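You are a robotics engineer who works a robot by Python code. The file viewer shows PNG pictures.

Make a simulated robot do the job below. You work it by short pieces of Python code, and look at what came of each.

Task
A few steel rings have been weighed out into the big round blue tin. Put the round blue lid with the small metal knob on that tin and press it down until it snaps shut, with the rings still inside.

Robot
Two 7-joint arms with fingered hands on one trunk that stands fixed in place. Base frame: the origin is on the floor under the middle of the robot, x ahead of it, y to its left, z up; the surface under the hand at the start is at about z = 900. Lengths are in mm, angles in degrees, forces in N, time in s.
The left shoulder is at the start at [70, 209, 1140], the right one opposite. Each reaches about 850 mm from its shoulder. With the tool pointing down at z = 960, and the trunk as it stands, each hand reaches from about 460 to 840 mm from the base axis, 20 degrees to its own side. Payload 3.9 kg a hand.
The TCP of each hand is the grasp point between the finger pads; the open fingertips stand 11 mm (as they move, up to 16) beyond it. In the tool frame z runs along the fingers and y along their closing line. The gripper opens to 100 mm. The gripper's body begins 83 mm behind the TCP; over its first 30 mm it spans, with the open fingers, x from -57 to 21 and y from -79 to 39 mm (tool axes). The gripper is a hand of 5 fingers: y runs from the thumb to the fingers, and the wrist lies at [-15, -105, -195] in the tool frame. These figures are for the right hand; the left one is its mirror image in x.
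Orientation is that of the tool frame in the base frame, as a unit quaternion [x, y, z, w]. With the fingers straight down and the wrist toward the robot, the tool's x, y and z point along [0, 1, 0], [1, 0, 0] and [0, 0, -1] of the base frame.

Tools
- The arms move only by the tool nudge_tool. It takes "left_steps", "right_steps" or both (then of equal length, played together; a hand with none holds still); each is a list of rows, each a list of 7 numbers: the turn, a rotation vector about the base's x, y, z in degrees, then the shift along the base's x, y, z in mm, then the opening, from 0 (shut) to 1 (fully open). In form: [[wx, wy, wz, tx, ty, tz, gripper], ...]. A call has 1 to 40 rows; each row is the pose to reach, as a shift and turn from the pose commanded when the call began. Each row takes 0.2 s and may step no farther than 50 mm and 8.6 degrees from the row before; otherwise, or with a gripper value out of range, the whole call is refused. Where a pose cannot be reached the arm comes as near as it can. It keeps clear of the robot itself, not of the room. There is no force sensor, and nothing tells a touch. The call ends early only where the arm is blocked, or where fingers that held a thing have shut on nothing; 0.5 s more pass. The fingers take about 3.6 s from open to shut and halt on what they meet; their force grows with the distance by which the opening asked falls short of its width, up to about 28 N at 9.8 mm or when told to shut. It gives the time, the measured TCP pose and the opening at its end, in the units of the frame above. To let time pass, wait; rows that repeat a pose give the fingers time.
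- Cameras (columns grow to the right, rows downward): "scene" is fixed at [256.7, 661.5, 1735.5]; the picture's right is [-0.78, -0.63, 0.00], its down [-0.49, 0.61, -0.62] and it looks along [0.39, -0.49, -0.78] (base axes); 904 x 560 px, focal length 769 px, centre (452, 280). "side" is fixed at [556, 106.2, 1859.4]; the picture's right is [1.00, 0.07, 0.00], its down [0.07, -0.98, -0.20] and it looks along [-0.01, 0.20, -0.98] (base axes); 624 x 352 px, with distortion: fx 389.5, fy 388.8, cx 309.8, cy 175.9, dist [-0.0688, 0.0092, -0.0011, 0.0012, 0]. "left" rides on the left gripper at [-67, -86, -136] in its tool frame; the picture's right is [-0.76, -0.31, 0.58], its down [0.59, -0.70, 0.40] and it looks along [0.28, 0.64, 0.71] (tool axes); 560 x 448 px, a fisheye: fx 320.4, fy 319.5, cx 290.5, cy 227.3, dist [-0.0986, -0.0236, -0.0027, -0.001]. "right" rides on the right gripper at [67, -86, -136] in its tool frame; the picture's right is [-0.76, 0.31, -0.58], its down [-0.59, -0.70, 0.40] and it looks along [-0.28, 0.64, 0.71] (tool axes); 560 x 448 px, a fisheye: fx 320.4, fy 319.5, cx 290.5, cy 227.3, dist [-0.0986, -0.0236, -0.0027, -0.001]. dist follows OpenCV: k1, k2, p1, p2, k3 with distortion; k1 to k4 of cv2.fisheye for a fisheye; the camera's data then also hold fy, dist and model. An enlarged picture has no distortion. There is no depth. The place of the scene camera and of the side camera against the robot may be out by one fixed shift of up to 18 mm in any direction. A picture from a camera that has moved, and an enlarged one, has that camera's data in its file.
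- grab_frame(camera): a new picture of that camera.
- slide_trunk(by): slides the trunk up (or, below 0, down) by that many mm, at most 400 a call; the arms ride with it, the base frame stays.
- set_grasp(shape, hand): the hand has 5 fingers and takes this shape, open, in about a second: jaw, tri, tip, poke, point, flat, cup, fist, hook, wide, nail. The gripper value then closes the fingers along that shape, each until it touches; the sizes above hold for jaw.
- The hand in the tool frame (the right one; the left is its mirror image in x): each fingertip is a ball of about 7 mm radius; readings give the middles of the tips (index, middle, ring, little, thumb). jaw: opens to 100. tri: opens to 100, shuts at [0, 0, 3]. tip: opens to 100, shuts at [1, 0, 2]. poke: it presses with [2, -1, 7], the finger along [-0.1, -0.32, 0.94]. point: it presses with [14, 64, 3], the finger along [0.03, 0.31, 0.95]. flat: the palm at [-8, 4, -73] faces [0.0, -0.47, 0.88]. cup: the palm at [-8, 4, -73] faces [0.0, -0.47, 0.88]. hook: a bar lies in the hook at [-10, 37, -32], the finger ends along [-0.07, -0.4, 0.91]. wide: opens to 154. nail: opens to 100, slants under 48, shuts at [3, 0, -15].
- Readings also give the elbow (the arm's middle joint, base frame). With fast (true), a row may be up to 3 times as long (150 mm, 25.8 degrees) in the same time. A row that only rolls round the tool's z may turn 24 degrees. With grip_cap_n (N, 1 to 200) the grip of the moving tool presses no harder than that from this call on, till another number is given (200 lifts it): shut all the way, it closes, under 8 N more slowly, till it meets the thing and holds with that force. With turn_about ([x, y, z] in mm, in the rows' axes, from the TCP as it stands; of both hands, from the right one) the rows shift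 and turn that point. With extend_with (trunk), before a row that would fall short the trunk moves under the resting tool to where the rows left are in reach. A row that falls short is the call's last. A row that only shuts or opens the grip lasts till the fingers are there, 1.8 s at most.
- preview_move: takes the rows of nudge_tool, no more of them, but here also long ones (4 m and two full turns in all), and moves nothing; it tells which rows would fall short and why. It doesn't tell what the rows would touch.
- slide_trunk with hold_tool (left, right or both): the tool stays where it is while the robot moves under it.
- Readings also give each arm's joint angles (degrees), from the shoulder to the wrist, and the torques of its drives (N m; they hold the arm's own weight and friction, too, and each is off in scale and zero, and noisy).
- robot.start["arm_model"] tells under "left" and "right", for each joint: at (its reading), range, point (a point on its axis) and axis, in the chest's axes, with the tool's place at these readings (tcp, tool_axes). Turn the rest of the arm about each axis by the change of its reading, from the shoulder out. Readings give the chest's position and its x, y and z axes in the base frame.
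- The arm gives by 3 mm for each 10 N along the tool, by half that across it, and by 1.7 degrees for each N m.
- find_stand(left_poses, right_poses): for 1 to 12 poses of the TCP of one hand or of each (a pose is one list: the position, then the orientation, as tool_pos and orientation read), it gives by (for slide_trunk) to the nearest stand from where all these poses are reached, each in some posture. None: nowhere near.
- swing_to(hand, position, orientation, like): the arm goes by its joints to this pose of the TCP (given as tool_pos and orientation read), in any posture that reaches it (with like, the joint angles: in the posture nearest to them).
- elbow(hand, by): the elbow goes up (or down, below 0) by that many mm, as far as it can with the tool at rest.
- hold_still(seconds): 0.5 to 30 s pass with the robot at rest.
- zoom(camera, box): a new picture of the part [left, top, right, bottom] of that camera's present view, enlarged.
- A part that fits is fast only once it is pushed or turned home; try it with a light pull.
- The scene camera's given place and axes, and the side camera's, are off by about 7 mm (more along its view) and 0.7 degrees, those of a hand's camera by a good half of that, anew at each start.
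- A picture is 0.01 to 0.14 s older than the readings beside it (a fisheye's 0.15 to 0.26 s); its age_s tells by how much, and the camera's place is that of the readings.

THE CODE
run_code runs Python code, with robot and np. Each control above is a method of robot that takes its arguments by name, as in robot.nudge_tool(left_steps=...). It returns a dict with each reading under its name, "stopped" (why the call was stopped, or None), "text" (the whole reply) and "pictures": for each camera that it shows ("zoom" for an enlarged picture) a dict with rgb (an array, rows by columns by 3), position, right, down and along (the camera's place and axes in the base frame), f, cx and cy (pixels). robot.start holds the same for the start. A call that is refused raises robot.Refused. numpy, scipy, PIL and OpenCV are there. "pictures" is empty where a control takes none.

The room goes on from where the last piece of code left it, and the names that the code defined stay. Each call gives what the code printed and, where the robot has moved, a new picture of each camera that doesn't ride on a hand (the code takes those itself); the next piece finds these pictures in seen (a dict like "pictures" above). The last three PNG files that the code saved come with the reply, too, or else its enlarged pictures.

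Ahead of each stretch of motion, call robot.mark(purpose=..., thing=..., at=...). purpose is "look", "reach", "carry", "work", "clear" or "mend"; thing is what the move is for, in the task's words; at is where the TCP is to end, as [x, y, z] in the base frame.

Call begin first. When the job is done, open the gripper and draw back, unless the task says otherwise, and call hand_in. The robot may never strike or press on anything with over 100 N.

Request:
begin()

```text
The code runs in /workdir/runs/start0.
time: 0.0
left_tool_pos: [424.3, 537.3, 1097.0]
left_orientation: [0.707, 0.707, 0.0, 0.0]
left_grip_width: 99.8
left_shape: jaw
left_fingertips: [[-6.7, 54.5, 1.0], [11.5, 56.9, 4.4], [27.5, 58.4, -0.2], [43.4, 53.1, -20.8], [0.1, -58.1, 3.3]]
left_joint angles: [161.7, 6.8, -59.2, 99.6, -143.1, 65.1, 77.1]
left_joint torques: [8.95, -8.15, -1.62, -8.49, 0.43, 0.16, -0.03]
left_elbow: [171.5, 264.6, 1405.8]
right_tool_pos: [594.4, -0.8, 1158.4]
right_orientation: [0.525, 0.851, 0.0, 0.0]
right_grip_width: 99.6
right_shape: jaw
right_fingertips: [[6.0, 54.5, 0.1], [-10.9, 56.9, 3.7], [-28.2, 56.4, -0.1], [-42.9, 53.3, -20.7], [0.2, -58.4, 3.3]]
right_joint angles: [160.4, -5.0, 19.0, 82.9, 16.6, -47.0, 2.2]
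right_joint torques: [12.9, 6.92, 0.26, -7.13, 0.03, 0.87, -0.06]
right_elbow: [193.5, -174.4, 1397.5]
trunk travel left (down, up): [-782.0, 58.0]
chest position: [-0.4, -0.1, 1139.9]
chest axes: [[1.0, 0.0, 0.0], [0.0, 1.0, 0.0], [0.0, 0.0, 1.0]]
at 0 s; pictures: scene, side
```

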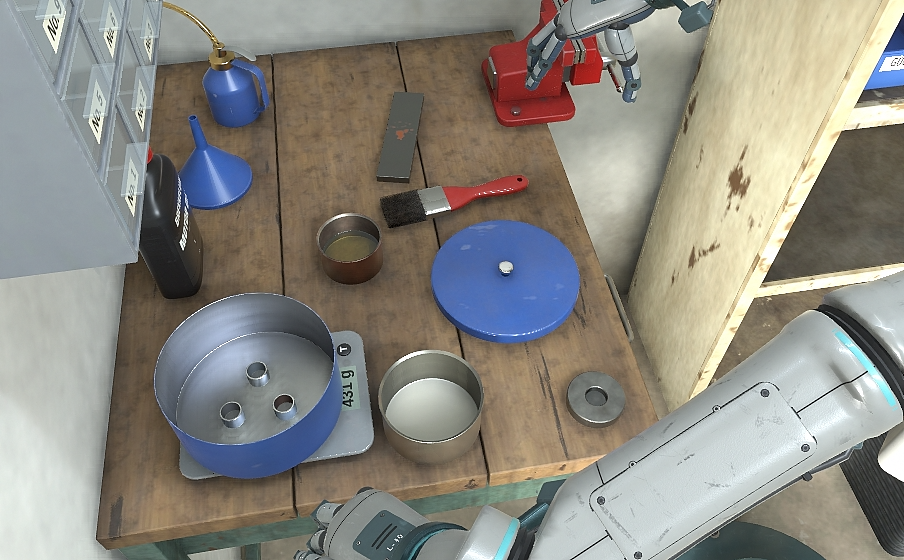

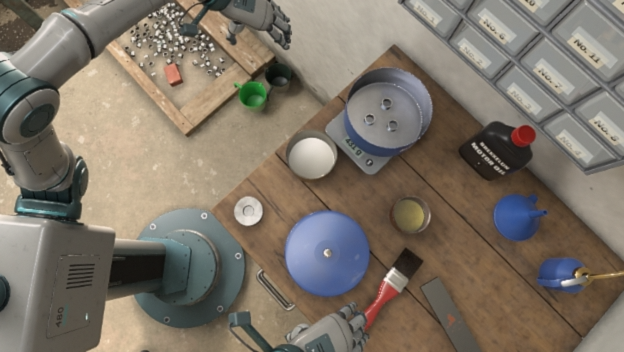

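```python
import numpy as np, cv2, json
from PIL import Image
print({k:v for k,v in robot.start.items() if k not in ('pictures','text')})
for c,p in robot.start['pictures'].items():
    print(c,{k:v for k,v in p.items() if k!='rgb'})
def save(p,name):
    Image.fromarray(np.asarray(p['rgb']).astype(np.uint8)).save(name)
def zm(cam,box,name):
    r=robot.zoom(camera=cam,box=box); p=r['pictures']['zoom']; save(p,name); 
    print(name,{k:v for k,v in p.items() if k!='rgb'},p['rgb'].shape)
    return p
z1=zm('scene',[420,200,600,360],'z1.png')
z2=zm('scene',[140,275,390,495],'z2.png')
z3=zm('side',[275,200,385,305],'z3.png')
```

```text
{'stopped': None, 'time': 0.0, 'left_tool_pos': [424.3, 537.3, 1097.0], 'left_orientation': [0.707, 0.707, 0.0, 0.0], 'left_grip_width': 99.8, 'left_shape': 'jaw', 'left_fingertips': [[-6.7, 54.5, 1.0], [11.5, 56.9, 4.4], [27.5, 58.4, -0.2], [43.4, 53.1, -20.8], [0.1, -58.1, 3.3]], 'left_joint angles': [161.7, 6.8, -59.2, 99.6, -143.1, 65.1, 77.1], 'left_joint torques': [8.95, -8.15, -1.62, -8.49, 0.43, 0.16, -0.03], 'left_elbow': [171.5, 264.6, 1405.8], 'right_tool_pos': [594.4, -0.8, 1158.4], 'right_orientation': [0.525, 0.851, 0.0, 0.0], 'right_grip_width': 99.6, 'right_shape': 'jaw', 'right_fingertips': [[6.0, 54.5, 0.1], [-10.9, 56.9, 3.7], [-28.2, 56.4, -0.1], [-42.9, 53.3, -20.7], [0.2, -58.4, 3.3]], 'right_joint angles': [160.4, -5.0, 19.0, 82.9, 16.6, -47.0, 2.2], 'right_joint torques': [12.9, 6.92, 0.26, -7.13, 0.03, 0.87, -0.06], 'right_elbow': [193.5, -174.4, 1397.5], 'trunk travel left (down, up)': [-782.0, 58.0], 'chest position': [-0.4, -0.1, 1139.9], 'chest axes': [[1.0, 0.0, 0.0], [0.0, 1.0, 0.0], [0.0, 0.0, 1.0]], 'arm_model': {'left': {'at': [161.69, 6.82, -59.23, 99.59, -143.1, 65.07, 77.06], 'range': [[-66.0, 170.0], [-23.0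, 147.0], [-147.0, 147.0], [2.0, 144.0], [-164.0, 164.0], [-164.0, 164.0], [-172.0, 172.0]], 'point': [[70.0, 139.5, 0.0], [70.0, 208.7, 0.0], [96.9, 219.0, 81.5], [173.3, 268.2, 264.0], [227.3, 364.5, 246.0], [317.9, 552.7, 151.9], [351.0, 552.7, 107.9]], 'axis': [[0.0, -1.0, 0.0], [-0.9494, 0.0, 0.3141], [-0.3119, -0.1187, -0.9427], [-0.8348, 0.508, 0.2122], [-0.3954, -0.8214, 0.4109], [-0.975, -0.1938, -0.1085], [-0.6018, 0.0, 0.7986]], 'slides': [False, False, False, False, False, False, False], 'tcp': [423.1, 537.7, -43.1], 'tool_axes': [[0.0001, 1.0, 0.0001], [1.0, -0.0001, 0.0], [0.0, 0.0001, -1.0]]}, 'right': {'at': [160.42, -4.97, 19.0, 82.89, 16.58, -46.96, 2.18], 'range': [[-66.0, 170.0], [-23.0, 147.0], [-147.0, 147.0], [2.0, 144.0], [-164.0, 164.0], [-164.0, 164.0], [-172.0, 172.0]], 'point': [[70.0, -139.5, 0.0], [70.0, -208.8, 0.0], [98.8, -201.3, 81.1], [192.4, -174.1, 260.2], [297.7, -136.9, 264.9], [507.5, -60.8, 213.5], [537.1, -45.9, 169.5]], 'axis': [[0.0, -1.0, 0.0], [0.9422, 0.0, -0.3352], [0.3339, 0.0867, 0.9386], [-0.3342, 0.942, 0.0319], [0.9159, 0.3326, -0.2247], [0.6805, -0.6268, -0.3795], [0.538, 0.2698, -0.7986]], 'slides': [False, False, False, False, False, False, False], 'tcp': [594.8, -0.2, 18.5], 'tool_axes': [[-0.4483, 0.8939, 0.0], [0.8939, 0.4483, 0.0001], [0.0001, 0.0, -1.0]]}}}
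scene {'position': array([ 256.7,  661.5, 1735.5]), 'right': array([-0.7805, -0.6252,  0.    ]), 'down': array([-0.4882,  0.6095, -0.6247]), 'along': array([ 0.3905, -0.4875, -0.7809]), 'f': 769.3, 'cx': 452.0, 'cy': 280.0, 'age_s': 0.089}
right {'position': array([ 489.1,   20.7, 1294.3]), 'right': array([ 0.6145, -0.538 ,  0.577 ]), 'down': array([-0.3637, -0.8422, -0.3979]), 'along': array([ 0.7   ,  0.0346, -0.7133]), 'f': 320.4, 'cx': 290.5, 'cy': 227.3, 'fy': 319.5, 'dist': array([-0.0986, -0.0236, -0.0027, -0.001 ]), 'model': 'fisheye', 'age_s': 0.239}
left {'position': array([ 336.2,  470.3, 1230.7]), 'right': array([-0.3073, -0.7559, -0.5781]), 'down': array([-0.7031,  0.5898, -0.3973]), 'along': array([ 0.6413,  0.2844, -0.7127]), 'f': 320.4, 'cx': 290.5, 'cy': 227.3, 'fy': 319.5, 'dist': array([-0.0986, -0.0236, -0.0027, -0.001 ]), 'model': 'fisheye', 'age_s': 0.18}
side {'position': array([ 556. ,  106.2, 1859.4]), 'right': array([0.9973, 0.0738, 0.    ]), 'down': array([ 0.0724, -0.978 , -0.1959]), 'along': array([-0.0145,  0.1954, -0.9806]), 'f': 389.5, 'cx': 309.8, 'cy': 175.9, 'fy': 388.8, 'dist': array([-0.0688,  0.0092, -0.0011,  0.0012,  0.    ]), 'model': 'radial', 'age_s': 0.119}
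z1.png {'position': array([ 256.7,  661.5, 1735.5]), 'right': array([-0.7805, -0.6252,  0.    ]), 'down': array([-0.4882,  0.6095, -0.6247]), 'along': array([ 0.3905, -0.4875, -0.7809]), 'f': 2692.5, 'cx': 249.0, 'cy': 280.0, 'age_s': 0.089} (560, 904, 3)
z2.png {'position': array([ 256.7,  661.5, 1735.5]), 'right': array([-0.7805, -0.6252,  0.    ]), 'down': array([-0.4882,  0.6095, -0.6247]), 'along': array([ 0.3905, -0.4875, -0.7809]), 'f': 1958.2, 'cx': 928.0, 'cy': 12.7, 'age_s': 0.089} (560, 904, 3)
z3.png {'position': array([ 556. ,  106.2, 1859.4]), 'right': array([0.9973, 0.0738, 0.    ]), 'down': array([ 0.0724, -0.978 , -0.1959]), 'along': array([-0.0145,  0.1954, -0.9806]), 'f': 1279.4, 'cx': 245.0, 'cy': -79.5, 'age_s': 0.119} (350, 624, 3)
at 0 s; pictures: z1.png, z2.png, z3.png
```

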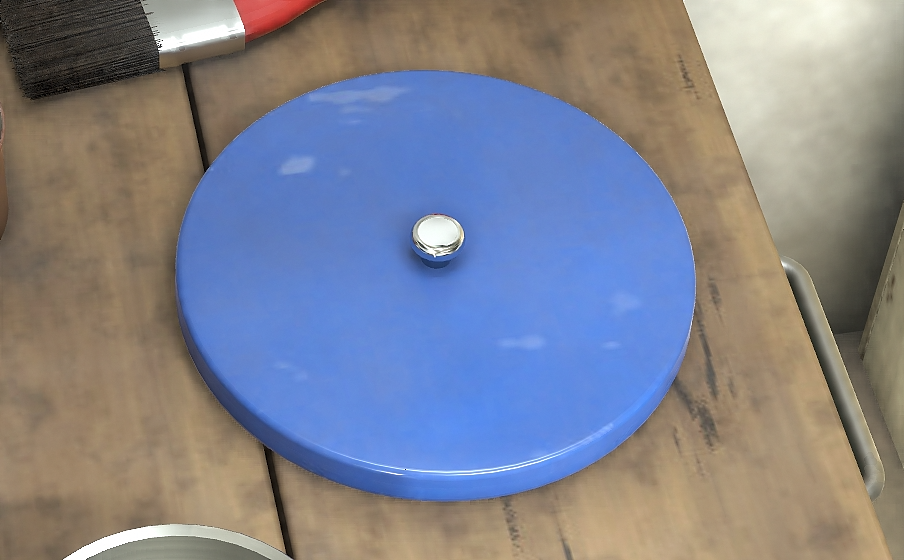

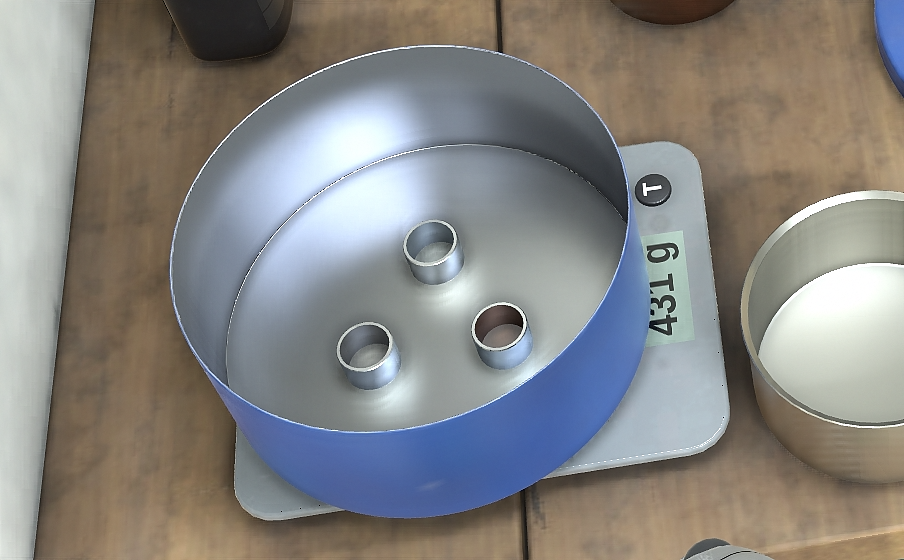

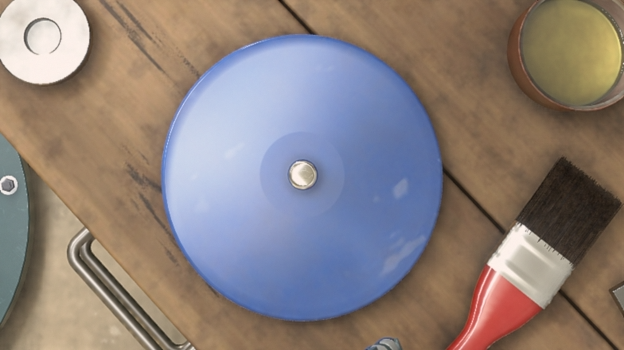

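```python
z4=zm('side',[335,55,445,170],'z4.png')
for c in ('left','right'):
    p=robot.start['pictures'][c]
    Image.fromarray(p['rgb']).resize((1120,896),Image.LANCZOS).save(c+'.png')
```

```text
z4.png {'position': array([ 556. ,  106.2, 1859.4]), 'right': array([0.9973, 0.0738, 0.    ]), 'down': array([ 0.0724, -0.978 , -0.1959]), 'along': array([-0.0145,  0.1954, -0.9806]), 'f': 1167.9, 'cx': 68.8, 'cy': 367.7, 'age_s': 0.119} (350, 624, 3)
at 0 s; pictures: z4.png, left.png, right.png
```

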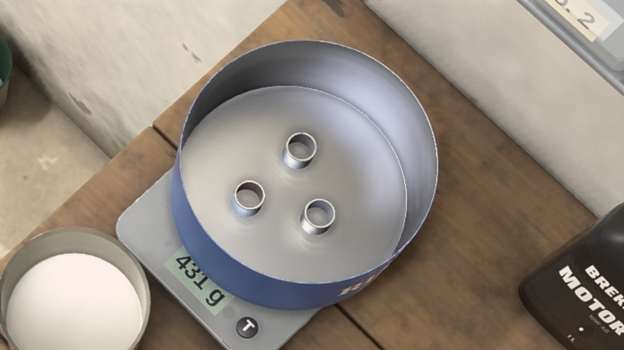

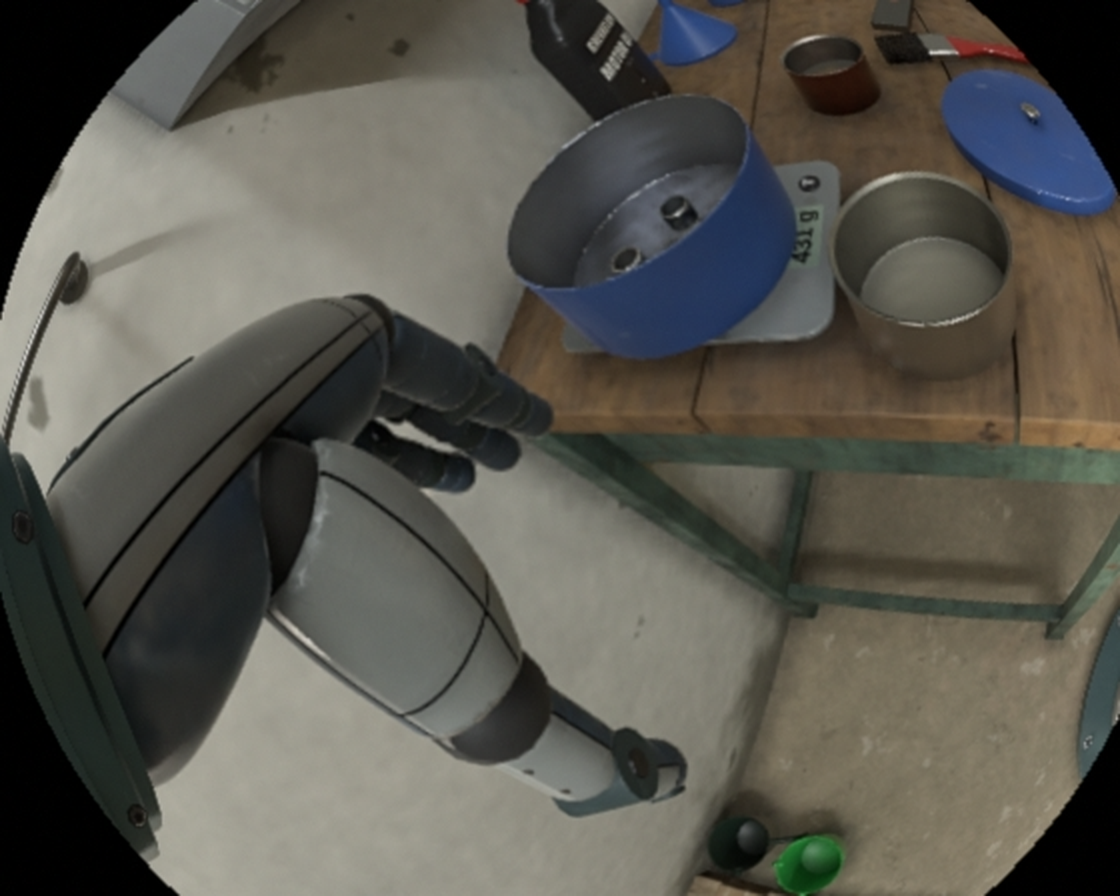

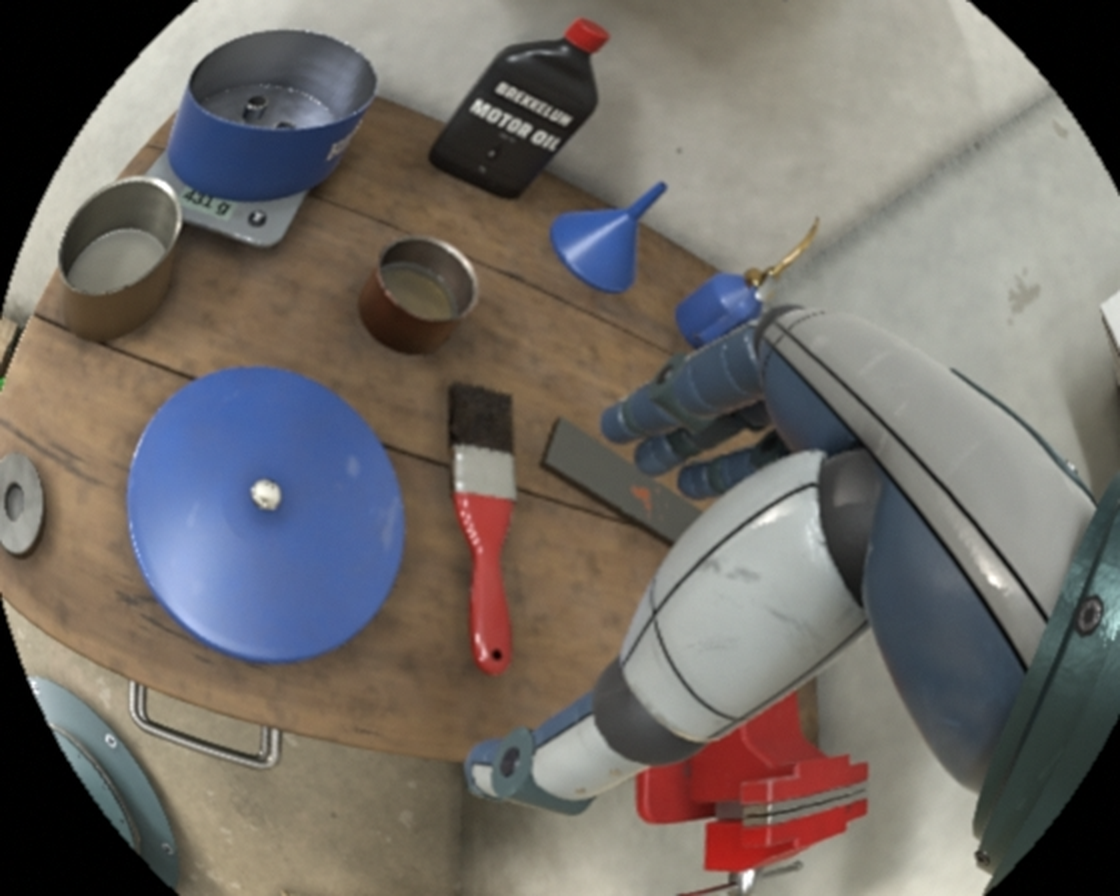

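```python
def Rcam(p): return np.array([p['right'],p['down'],p['along']])
def ray(p,uv):
    uv=np.array(uv,float).reshape(-1,1,2)
    K=np.array([[p['f'],0,p['cx']],[0,p.get('fy',p['f']),p['cy']],[0,0,1]])
    m=p.get('model')
    if m=='fisheye': n=cv2.fisheye.undistortPoints(uv,K,np.array(p['dist']))
    elif m=='radial': n=cv2.undistortPoints(uv,K,np.array(p['dist']))
    else: n=cv2.undistortPoints(uv,K,None)
    n=n.reshape(-1,2); d=np.c_[n,np.ones(len(n))]@Rcam(p)
    return d/np.linalg.norm(d,axis=1)[:,None]
def proj(p,X):
    X=np.array(X,float).reshape(-1,3); c=(X-p['position'])@Rcam(p).T
    K=np.array([[p['f'],0,p['cx']],[0,p.get('fy',p['f']),p['cy']],[0,0,1]])
    m=p.get('model')
    if m=='fisheye': uv,_=cv2.fisheye.projectPoints(c.reshape(-1,1,3),np.zeros(3),np.zeros(3),K,np.array(p['dist']))
    else: uv,_=cv2.projectPoints(c,np.zeros(3),np.zeros(3),K,np.array(p['dist']) if m=='radial' else None)
    return uv.reshape(-1,2)
def onz(p,uv,z):
    d=ray(p,uv); t=(z-p['position'][2])/d[:,2]; return p['position']+d*t[:,None]
def tri(obs):
    A=np.zeros((3,3));b=np.zeros(3)
    for p,uv in obs:
        d=ray(p,uv)[0];M=np.eye(3)-np.outer(d,d);A+=M;b+=M@p['position']
    X=np.linalg.solve(A,b)
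    res=[np.linalg.norm(np.cross(X-p['position'],ray(p,uv)[0])) for p,uv in obs]
    return X,np.round(res,1)
k1=zm('scene',[476,250,536,288],'k1.png')
k2=zm('left',[465,20,560,110],'k2.png')
k3=zm('right',[93,215,173,280],'k3.png')
```

```text
k1.png {'position': array([ 256.7,  661.5, 1735.5]), 'right': array([-0.7805, -0.6252,  0.    ]), 'down': array([-0.4882,  0.6095, -0.6247]), 'along': array([ 0.3905, -0.4875, -0.7809]), 'f': 11337.0, 'cx': -343.8, 'cy': 442.1, 'age_s': 0.089} (560, 904, 3)
k2.png {'position': array([ 336.2,  470.3, 1230.7]), 'right': array([-0.3073, -0.7559, -0.5781]), 'down': array([-0.7031,  0.5898, -0.3973]), 'along': array([ 0.6413,  0.2844, -0.7127]), 'f': 333.4, 'cx': -155.2, 'cy': 714.8, 'age_s': 0.18} (560, 560, 3)
k3.png {'position': array([ 489.1,   20.7, 1294.3]), 'right': array([ 0.6145, -0.538 ,  0.577 ]), 'down': array([-0.3637, -0.8422, -0.3979]), 'along': array([ 0.7   ,  0.0346, -0.7133]), 'f': 1484.8, 'cx': 1139.7, 'cy': 162.4, 'age_s': 0.239} (560, 560, 3)
at 0 s; pictures: k1.png, k2.png, k3.png
```

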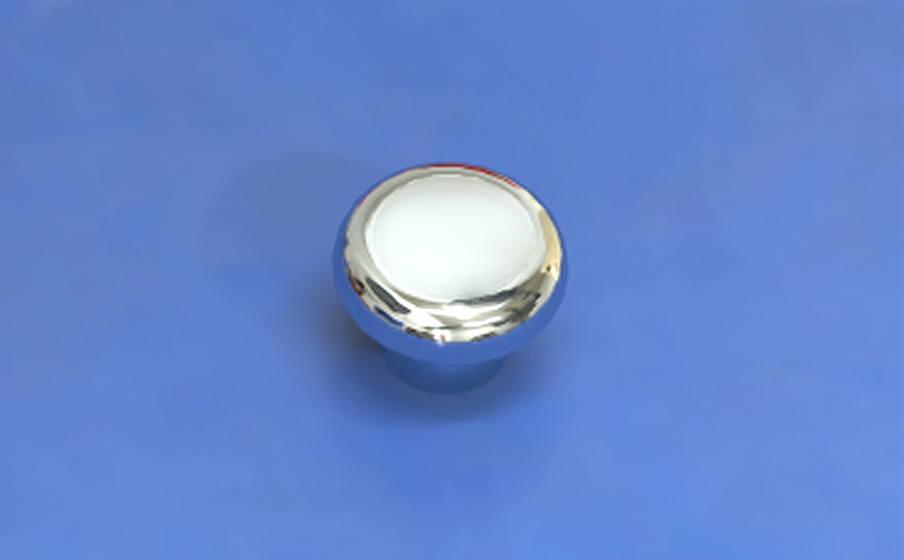

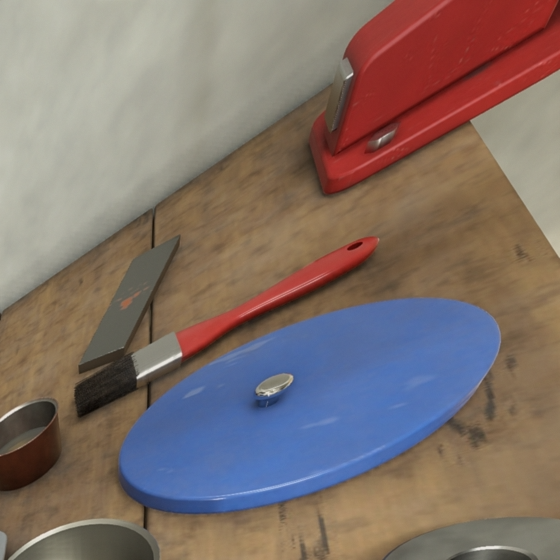

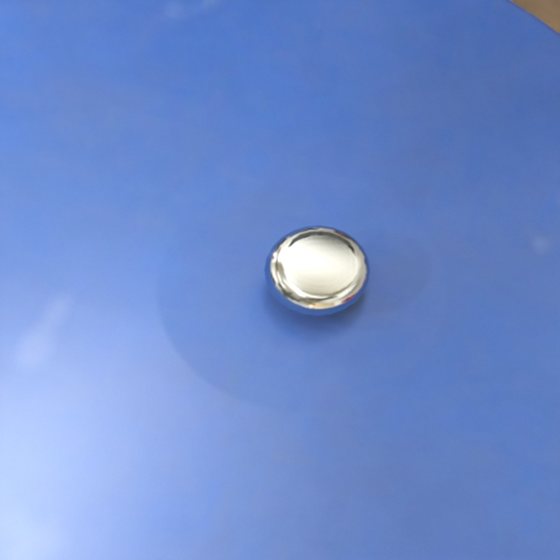

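```python
k4=zm('left',[503,44,527,68],'k4.png')
k5=zm('side',[308,241,348,265],'k5.png')
t1=zm('left',[245,35,425,190],'t1.png')
for obs in ([(k1,(455,238)),(z3,(303,175)),(k3,(317,264)),(k2,(274,382))],[(k3,(317,264)),(k2,(274,382))],[(k1,(455,238)),(z3,(303,175))],[(k1,(455,238)),(k3,(317,264))]):
    print(tri(obs))
```

```text
k4.png {'position': array([ 336.2,  470.3, 1230.7]), 'right': array([-0.3073, -0.7559, -0.5781]), 'down': array([-0.7031,  0.5898, -0.3973]), 'along': array([ 0.6413,  0.2844, -0.7127]), 'f': 416.4, 'cx': -333.1, 'cy': 892.7, 'age_s': 0.18} (560, 560, 3)
k5.png {'position': array([ 556. ,  106.2, 1859.4]), 'right': array([0.9973, 0.0738, 0.    ]), 'down': array([ 0.0724, -0.978 , -0.1959]), 'along': array([-0.0145,  0.1954, -0.9806]), 'f': 5603.0, 'cx': 49.2, 'cy': -940.2, 'age_s': 0.119} (350, 624, 3)
t1.png {'position': array([ 336.2,  470.3, 1230.7]), 'right': array([-0.3073, -0.7559, -0.5781]), 'down': array([-0.7031,  0.5898, -0.3973]), 'along': array([ 0.6413,  0.2844, -0.7127]), 'f': 745.2, 'cx': 129.3, 'cy': 632.6, 'age_s': 0.18} (560, 560, 3)
(array([601.42853905, 110.87735369, 941.81572775]), array([10.7,  4.9,  1.7,  7.5]))
(array([601.74297551, 113.61453062, 934.70463781]), array([0.9, 0.9]))
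(array([599.84643178, 112.18876026, 959.26497623]), array([4.6, 4.6]))
(array([601.74405616, 110.28855261, 952.83261258]), array([4.7, 4.7]))
at 0 s; pictures: k4.png, k5.png, t1.png
```

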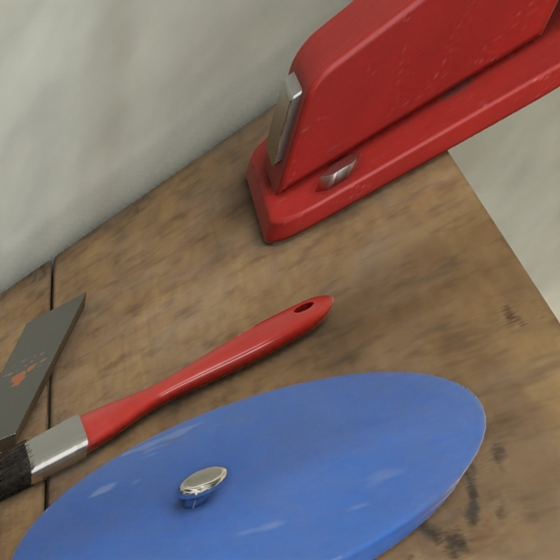

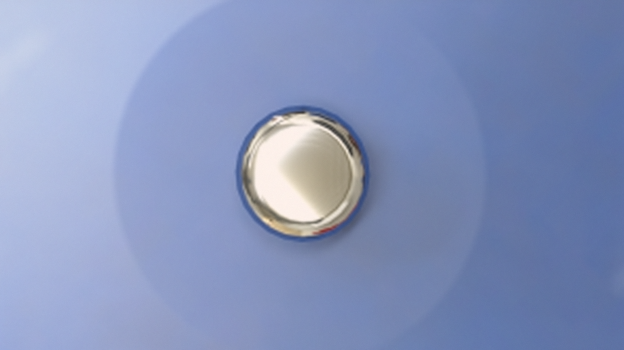

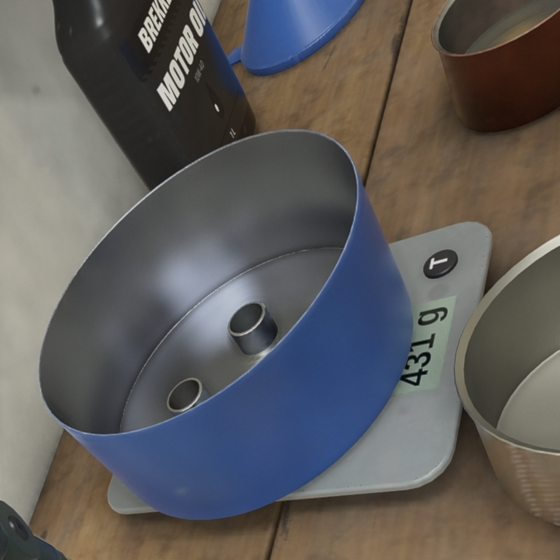

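```python
t2=zm('right',[65,5,205,135],'t2.png')
f1=zm('scene',[505,0,665,110],'f1.png')
f2=zm('side',[200,0,310,62],'f2.png')
from scipy.spatial.transform import Rotation as Ro
def tips(r,h):
    R=Ro.from_quat(r[h+'_orientation']).as_matrix()
    return np.array(r[h+'_tool_pos'])+np.array(r[h+'_fingertips'])@R.T
print(proj(f1,tips(robot.start,'right')))
print(proj(f2,tips(robot.start,'left')))
for h in ('left','right'): print(h,2*proj(robot.start['pictures'][h],tips(robot.start,h)))
```

```text
t2.png {'position': array([ 489.1,   20.7, 1294.3]), 'right': array([ 0.6145, -0.538 ,  0.577 ]), 'down': array([-0.3637, -0.8422, -0.3979]), 'along': array([ 0.7   ,  0.0346, -0.7133]), 'f': 301.5, 'cx': 646.3, 'cy': 646.3, 'age_s': 0.239} (560, 560, 3)
f1.png {'position': array([ 256.7,  661.5, 1735.5]), 'right': array([-0.7805, -0.6252,  0.    ]), 'down': array([-0.4882,  0.6095, -0.6247]), 'along': array([ 0.3905, -0.4875, -0.7809]), 'f': 3916.4, 'cx': -225.1, 'cy': 1425.5, 'age_s': 0.089} (560, 904, 3)
f2.png {'position': array([ 556. ,  106.2, 1859.4]), 'right': array([0.9973, 0.0738, 0.    ]), 'down': array([ 0.0724, -0.978 , -0.1959]), 'along': array([-0.0145,  0.1954, -0.9806]), 'f': 2101.1, 'cx': 613.6, 'cy': 968.5, 'age_s': 0.119} (350, 624, 3)
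[[188.29738645 510.92624378]
 [187.27011062 477.34475324]
 [201.18467334 419.72571281]
 [230.54696194 311.37002268]
 [677.90718264 571.53397749]]
[[498.35292489 284.39257042]
 [508.64630418 247.53187961]
 [515.18088297 205.10550189]
 [502.61794112 138.1827644 ]
 [218.72252794 252.66116777]]
left [[544.97884473 419.77295095]
 [509.25551786 452.27162434]
 [466.13183894 471.43229533]
 [393.63748373 487.04087908]
 [661.64862523 759.05729664]]
right [[612.59930903 429.73606966]
 [645.61985812 459.96047022]
 [689.16286021 486.49152812]
 [760.78952711 495.77539886]
 [488.54764498 771.15190384]]
at 0 s; pictures: t2.png, f1.png, f2.png
```

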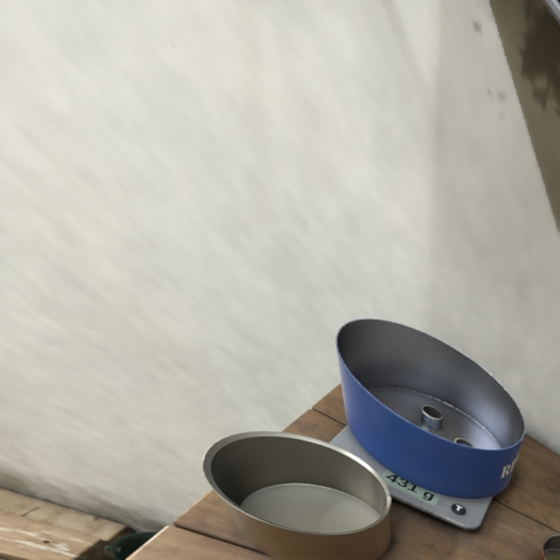

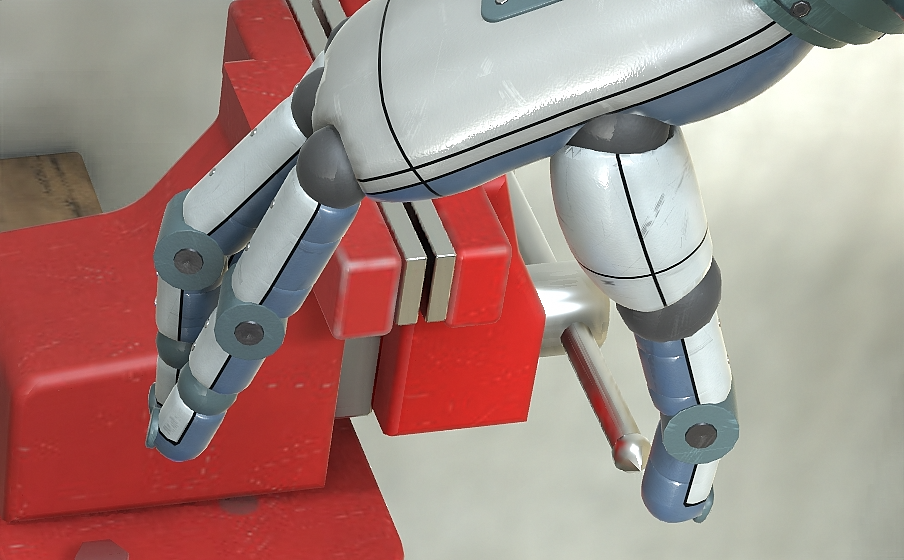

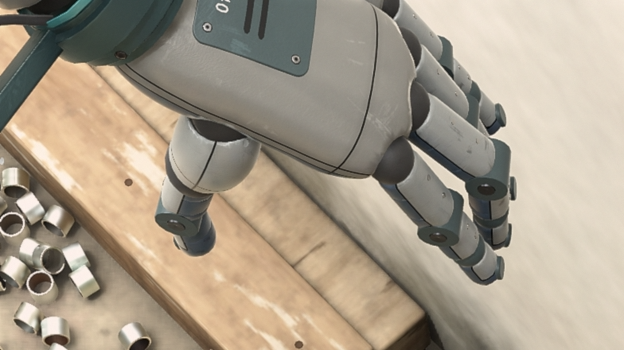

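```python
from scipy.optimize import least_squares
from scipy.ndimage import map_coordinates, gaussian_filter
S=robot.start['pictures']
def toolR(r,h): return Ro.from_quat(r[h+'_orientation']).as_matrix()
def corr(p,c):
    # correction in the camera's own axes: rotvec (deg), shift (mm)
    q=dict(p); R=Rcam(p); R2=Ro.from_rotvec(np.radians(c[:3])).as_matrix().T@R
    q['right'],q['down'],q['along']=R2; q['position']=p['position']+c[3:6]@R; return q
cams=['scene','side','left','right']
LM={'knob':[('scene',k1,(455,238)),('side',k5,(302,174)),('right',k3,(317,264)),('left',k4,(204,478))],
'T':[('scene',z2,(653,188)),('side',z4,(247,327)),('left',t1,(439,263)),('right',t2,(458.5,509.5))],
'A':[('scene',z2,(431,242)),('side',z4,(319.5,212.5)),('left',t1,(248,317))],
'B':[('scene',z2,(364,346)),('side',z4,(301.5,147)),('left',t1,(185,394.5)),('right',t2,(431,412))],
'C':[('scene',z2,(499,326)),('side',z4,(249,194.5))],
'hole':[('left',k4,(305,306)),('right',S['right'],(248,327)),('scene',S['scene'],(521,182))],
}
tr,tl=tips(robot.start,'right'),tips(robot.start,'left')
KN=[('scene',f1,(182,433),tr[0]),('scene',f1,(675,490),tr[4]),('side',f2,(479,268),tl[0]),('side',f2,(200,241),tl[4]),('side',f2,(492,233),tl[1]),
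('right',S['right'],(311,211.5),tr[0]),('right',S['right'],(327.5,228),tr[1]),('right',S['right'],(349.5,240),tr[2]),
('left',S['left'],(267,208),tl[0]),('left',S['left'],(250,225),tl[1]),('left',S['left'],(228,236),tl[2])]
RIM=[('scene',z2,[(171,270),(200,174),(300,81),(430,45),(540,68),(610,133),(629,205),(600,296),(520,379),(370,432),(260,409),(200,362)]),
('side',z4,[(305,40.5),(380,61),(425,113),(437,165),(420,227),(375,270),(315,283.5),(245,266),(195,215),(180,160),(195,103),(240,57)]),
('left',t1,[(300,130),(345,151),(359,195),(340,261),(280,343),(200,402),(105,434),(55,415),(39,370),(65,294),(130,209),(220,148)]),
('right',t2,[(365,319.5),(336,346),(360,385),(420,429),(490,449),(524,428),(500,385),(430,336)])]
def angres(p,uv,X):
    d=ray(p,uv)[0]; v=X-p['position']; e1=np.cross(d,p['down']);e1/=np.linalg.norm(e1);e2=np.cross(d,e1); return np.array([v@e1,v@e2])
def circ(c,r,n=360):
    a=np.linspace(0,2*np.pi,n,endpoint=False); return np.c_[c[0]+r*np.cos(a),c[1]+r*np.sin(a),np.full(n,c[2])]
def circres(p,uvs,c,r):
    P=onz(p,uvs,c[2]); d=ray(p,uvs); v=P[:,:2]-c[:2]; n=np.linalg.norm(v,axis=1); u=np.c_[v/n[:,None],np.zeros(len(n))]
    t=np.c_[-u[:,1],u[:,0],np.zeros(len(n))]; m=np.cross(t,d); m/=np.linalg.norm(m,axis=1)[:,None]
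    return (n-r)*np.abs((u*m).sum(1))
names=list(LM)
def fun(x):
    C={c:x[6*i:6*i+6] for i,c in enumerate(cams)}; rim=x[24:28]; sh=x[28:31]; P=x[31:].reshape(-1,3); r=[]
    for n,X in zip(names,P):
        for c,p,uv in LM[n]: r+=list(angres(corr(p,C[c]),uv,X)/0.6)
    for c,p,uv,X in KN: r+=list(angres(corr(p,C[c]),uv,X)/1.3)
    for c,p,uvs in RIM: r+=list(circres(corr(p,C[c]),uvs,rim[:3],rim[3])/0.6)
    for c in cams:
        fx=c in('scene','side')
        r+=list(C[c][:3]/(0.5 if fx else 0.3))+list((C[c][3:]-(Rcam(S[c])@sh if fx else 0))/(np.array([5,5,8]) if fx else np.array([2.5,2.5,4])))
    r+=list(sh/10)
    return np.array(r)
x0=np.r_[np.zeros(24),730,450,1020,100,0,0,0,np.concatenate([tri([(p,uv) for c,p,uv in LM[n]])[0] for n in names])]
sol=least_squares(fun,x0); x=sol.x
np.set_printoptions(precision=2,suppress=True,linewidth=150)
sd=np.sqrt(np.diag(np.linalg.inv(sol.jac.T@sol.jac)))
CC={c:x[6*i:6*i+6] for i,c in enumerate(cams)}
print(CC); print('rim',x[24:28],sd[24:28],'shift',x[28:31]); print(dict(zip(names,x[31:].reshape(-1,3))),sd[31:34]); print(sol.cost,len(sol.fun)); print(sol.fun)
```

```text
{'scene': array([-0.23,  0.2 ,  0.53, -2.86, 11.95,  6.21]), 'side': array([-0.37, -0.16, -0.  ,  7.41, -6.15, 18.42]), 'left': array([ 0.05,  0.18, -0.24,  1.61,  0.53,  3.58]), 'right': array([ 0.29, -0.19,  0.2 , -2.01,  2.75,  1.39])}
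rim [ 717.84  451.61 1002.82   97.45] [1.12 0.79 1.28 0.31] shift [  2.51   6.84 -11.5 ]
{'knob': array([600.76, 114.47, 934.33]), 'T': array([688.87, 337.51, 920.01]), 'A': array([739.27, 431.32, 940.53]), 'B': array([722.84, 487.41, 939.94]), 'C': array([682.07, 442.97, 940.68]), 'hole': array([687.96, -44.98, 916.05])} [1.08 0.76 1.63]
31.67158567093147 133
[-1.05 -1.24 -0.23  0.57 -0.82 -0.3   0.23  0.93  0.09 -1.18 -0.92 -0.76 -0.69  0.55  0.52  0.72 -0.12 -0.14  0.4  -1.02  1.18 -0.05 -0.13 -0.1
  0.35  0.62  0.37  0.48 -0.36 -0.7   0.02  0.01  0.02 -0.01 -0.37 -0.84  0.51  0.23  0.49  1.18  0.23  0.05  0.14  0.15 -0.98 -0.55  1.14  0.86
 -0.31  0.24  0.2  -0.24  0.2   0.34  0.27 -0.34 -0.83 -0.46 -0.32 -0.22 -0.41  0.47 -0.53 -0.83 -0.46  0.13  0.28  0.73  1.12 -1.14 -1.25  1.57
  0.78  1.16 -0.5   1.92  0.13 -0.94 -0.54  1.05 -0.58  0.58  0.27  0.38 -1.02 -0.34 -0.23 -0.37  0.62  0.62  0.59 -1.49 -0.22 -0.26  1.18 -0.94
  1.03  0.2  -0.42 -0.53 -0.57  0.58 -1.47  0.   -0.96 -0.15 -0.45  0.41  1.06  0.67  0.36 -0.05 -0.74 -0.32 -0.    0.88 -0.38  0.73  0.17  0.6
 -0.8   0.64  0.21  0.9   0.98 -0.64  0.65 -0.8   1.1   0.35  0.25  0.68 -1.15]
at 0 s; pictures: none, as the robot has not moved
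```

```python
knob=x[31:34].copy(); rim=x[24:28].copy()
cs=lambda p:corr(p,CC['scene']); cd=lambda p:corr(p,CC['side']); cl=lambda p:corr(p,CC['left']); cr=lambda p:corr(p,CC['right'])
def fitc(obs,c0,r0,fixxy=False,fixr=False):
    def f(v):
        c=np.array([c0[0],c0[1],v[2]]) if fixxy else v[:3]
        return np.concatenate([circres(p,uv,c,r0 if fixr else v[3]) for p,uv in obs])
    s=least_squares(f,np.r_[c0,r0]); return s.x,np.abs(s.fun).max()
print('outline from top',fitc([(cd(z3),[(162,178),(303,34.5),(443,178),(303,321),(204,77),(402,77),(402,279),(204,279)])],[*knob[:2],912],100))
P=onz(cd(z3),[(162,178),(443,178),(303,34.5),(303,321)],912);print(P,np.linalg.norm(P[0]-P[1]),np.linalg.norm(P[2]-P[3]))
P=onz(cd(k5),[(236,174),(371,174),(114,174),(487,174)],930);print(np.linalg.norm(P[0]-P[1]),np.linalg.norm(P[2]-P[3]))
d=np.linalg.norm(knob-cs(k1)['position']); print('mm/px',d/k1['f'], 'elev',np.degrees(np.arcsin(-ray(cs(k1),(455,238))[0,2])))
def over(p,curves,name,s=1):
    im=cv2.resize(np.ascontiguousarray(p['rgb']).astype(np.uint8),None,fx=s,fy=s,interpolation=cv2.INTER_CUBIC)
    for X,col in curves:
        for u,v in proj(p,X): 
            if abs(u)<1e4 and abs(v)<1e4: cv2.circle(im,(int(round(u*s)),int(round(v*s))),1,col,-1)
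    Image.fromarray(im).save(name)
kx,ky=knob[:2]
cur=[(circ([kx,ky,900],100,90),(255,0,0)),(circ([kx,ky,914],100,90),(0,255,0))]
over(cs(z1),cur,'o1.png',1.5); over(cl(k2),cur,'o2.png',2)
over(cs(k1),[(circ([kx,ky,934.3],7.8,60),(255,0,0)),(circ([kx,ky,931],11,60),(0,255,0)),(circ([kx,ky,921],5.3,60),(255,255,0))],'o3.png')
```

```text
outline from top (array([ 562.67,  116.36, 1842.54,    0.  ]), np.float64(1.6683655638689816e-07))
[[501.64 104.45 912.  ]
 [701.42 119.35 912.  ]
 [595.17 214.16 912.  ]
 [608.36  14.21 912.  ]] 200.33143369748916 200.38136852458743
21.561177957128326 59.57290601802422
mm/px 0.09027170014486398 elev 50.387762667335934
at 0 s; pictures: o1.png, o2.png, o3.png
```

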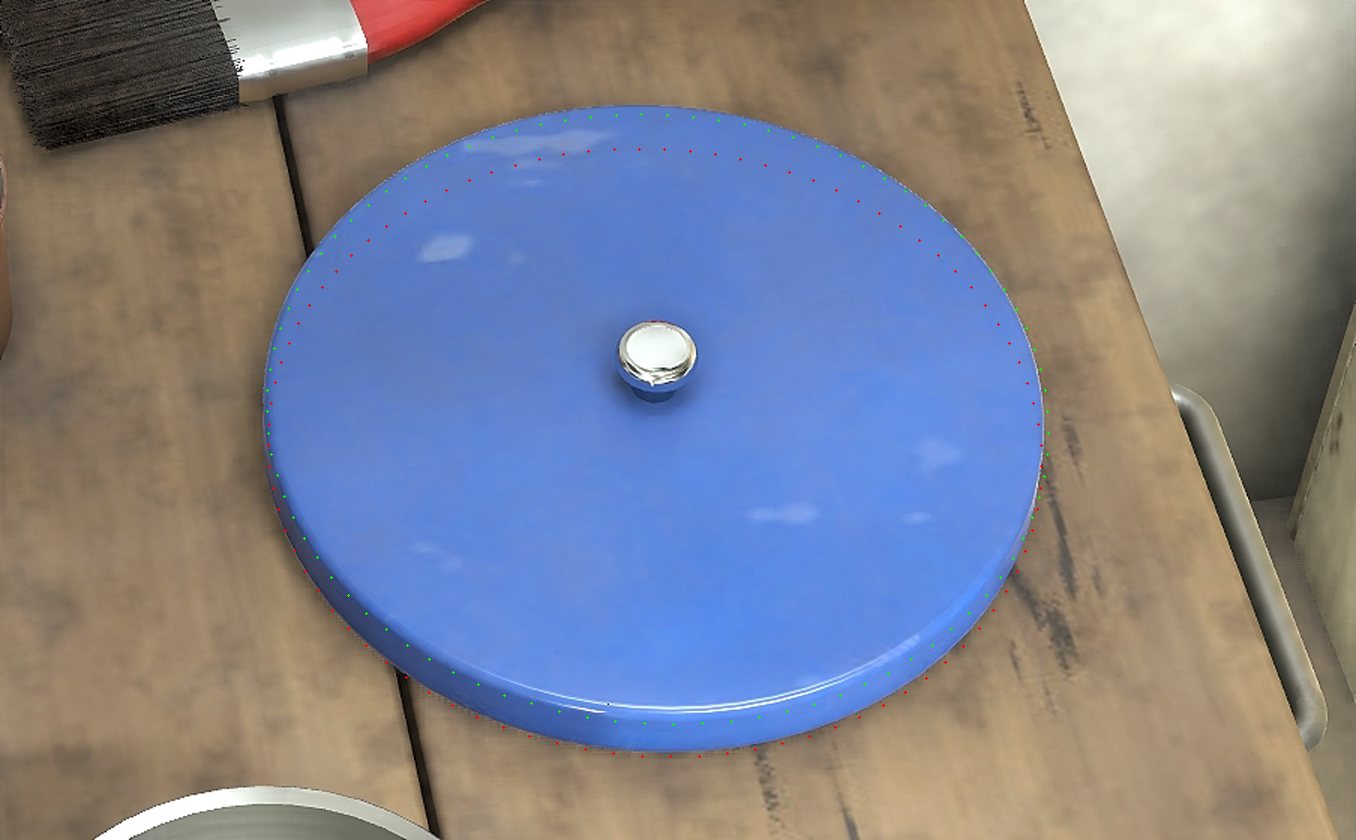

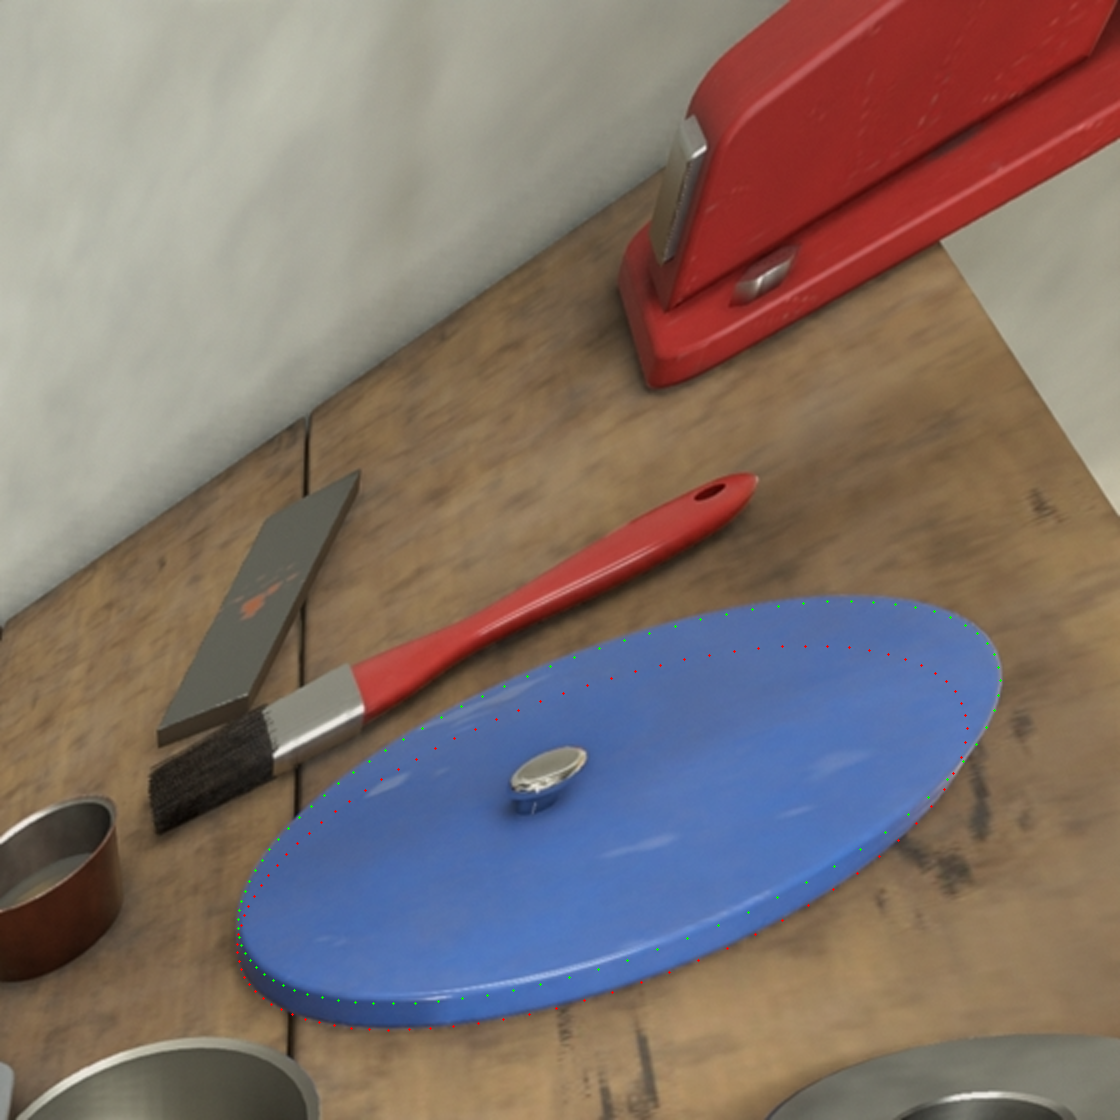

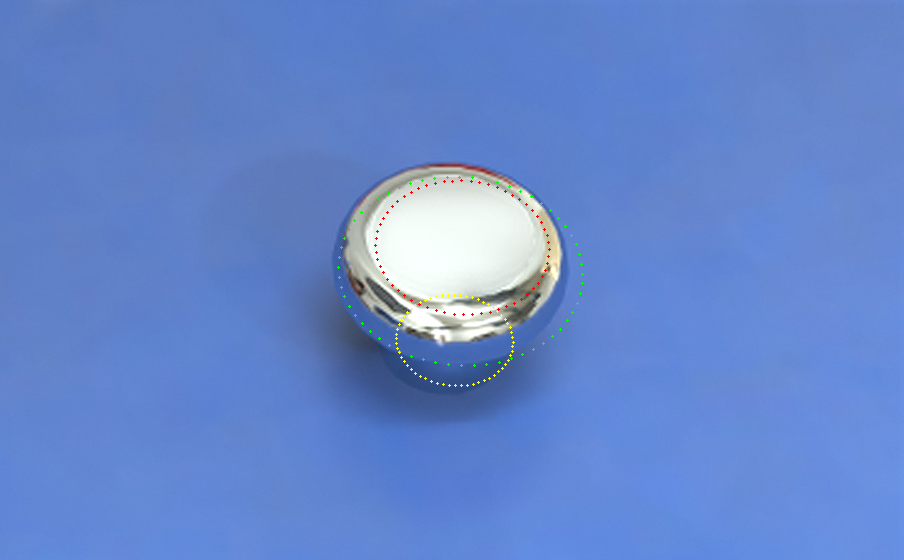

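```python
print('cab front-bottom corner',tri([(cs(S['scene']),(137,262)),(cd(S['side']),(398,1))]))
for z in (1150,1200,1250,1300):
    print(z,onz(cs(S['scene']),[(137,262),(150,140)],z).round(0).tolist(),onz(cd(S['side']),[(400,3),(587,175)],z).round(0).tolist())
print('table',onz(cd(S['side']),[(394,44),(211,210),(620,262)],900))
print('steel pot rim',tri([(cs(S['scene']),(431,396)),(cd(S['side']),(311,155))]),'can',tri([(cs(S['scene']),(349,238)),(cd(S['side']),(412,214))]))
R0=np.array([[0,1,0],[1,0,0],[0,0,-1.]]).T
def Ryaw(a): return Ro.from_euler('z',a,degrees=True).as_matrix()@R0
p0=np.array(robot.start['left_tool_pos'])
for yaw1,yaw2 in ((0,0),(-20,0),(-30,0),(0,20)):
    rows=[[0,0,yaw1*.6,*(np.array([540,260,1070])-p0),.6],[0,0,yaw1,*(np.array([601,112,975])-p0),.4],[0,0,yaw1,*(np.array([601,112,933])-p0),.4],[0,0,yaw1,*(np.array([605,125,1050])-p0),.4],[0,0,yaw2,*(np.array([718,450,1050])-p0),.4],[0,0,yaw2,*(np.array([718,450,1005])-p0),.4]]
    print(yaw1,yaw2,robot.preview_move(left_steps=rows)['text'])
```

```text
cab front-bottom corner (array([ 673.4 ,  524.65, 1279.92]), array([2.3, 2.3]))
1150 [[792.0, 482.0, 1150.0], [926.0, 362.0, 1150.0]] [[705.0, 617.0, 1150.0], [1067.0, 289.0, 1150.0]]
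1200 [[746.0, 498.0, 1200.0], [867.0, 388.0, 1200.0]] [[695.0, 581.0, 1200.0], [1031.0, 277.0, 1200.0]]
1250 [[699.0, 514.0, 1250.0], [809.0, 415.0, 1250.0]] [[685.0, 545.0, 1250.0], [994.0, 264.0, 1250.0]]
1300 [[652.0, 530.0, 1300.0], [750.0, 442.0, 1300.0]] [[674.0, 509.0, 1300.0], [958.0, 252.0, 1300.0]]
table [[ 743.37  671.49  900.  ]
 [ 312.46  195.15  900.  ]
 [1324.1   137.36  900.  ]]
steel pot rim (array([547.28, 337.24, 956.36]), array([0.8, 0.8])) can (array([788.2 , 216.08, 951.71]), array([0.2, 0.2]))
0 0 left hand would fall short: row 2 (row 2: the arm would meet the robot's body; short by 47.0 mm and 0.0 degrees; another posture of the arm reaches the last pose; with extend_with the robot looks for a place from which the rows are in reach)
left fingertips at the last pose, as now bent (base frame): [[772.0, 444.0, 1005.0], [774.0, 461.0, 1001.0], [775.0, 478.0, 1005.0], [770.0, 493.0, 1026.0], [659.0, 450.0, 1002.0]]
-20 0 every row is in reach
left fingertips at the last pose, as now bent (base frame): [[772.0, 444.0, 1005.0], [774.0, 461.0, 1001.0], [775.0, 478.0, 1005.0], [770.0, 493.0, 1026.0], [659.0, 450.0, 1002.0]]
-30 0 every row is in reach
left fingertips at the last pose, as now bent (base frame): [[772.0, 444.0, 1005.0], [774.0, 461.0, 1001.0], [775.0, 478.0, 1005.0], [770.0, 493.0, 1026.0], [659.0, 450.0, 1002.0]]
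0 20 left hand would fall short: row 2 (row 2: the arm would meet the robot's body; short by 47.0 mm and 0.0 degrees; another posture of the arm reaches the last pose; with extend_with the robot looks for a place from which the rows are in reach)
left fingertips at the last pose, as now bent (base frame): [[771.0, 464.0, 1005.0], [767.0, 480.0, 1001.0], [762.0, 497.0, 1005.0], [752.0, 509.0, 1026.0], [662.0, 431.0, 1002.0]]
at 0 s; pictures: scene, side
```

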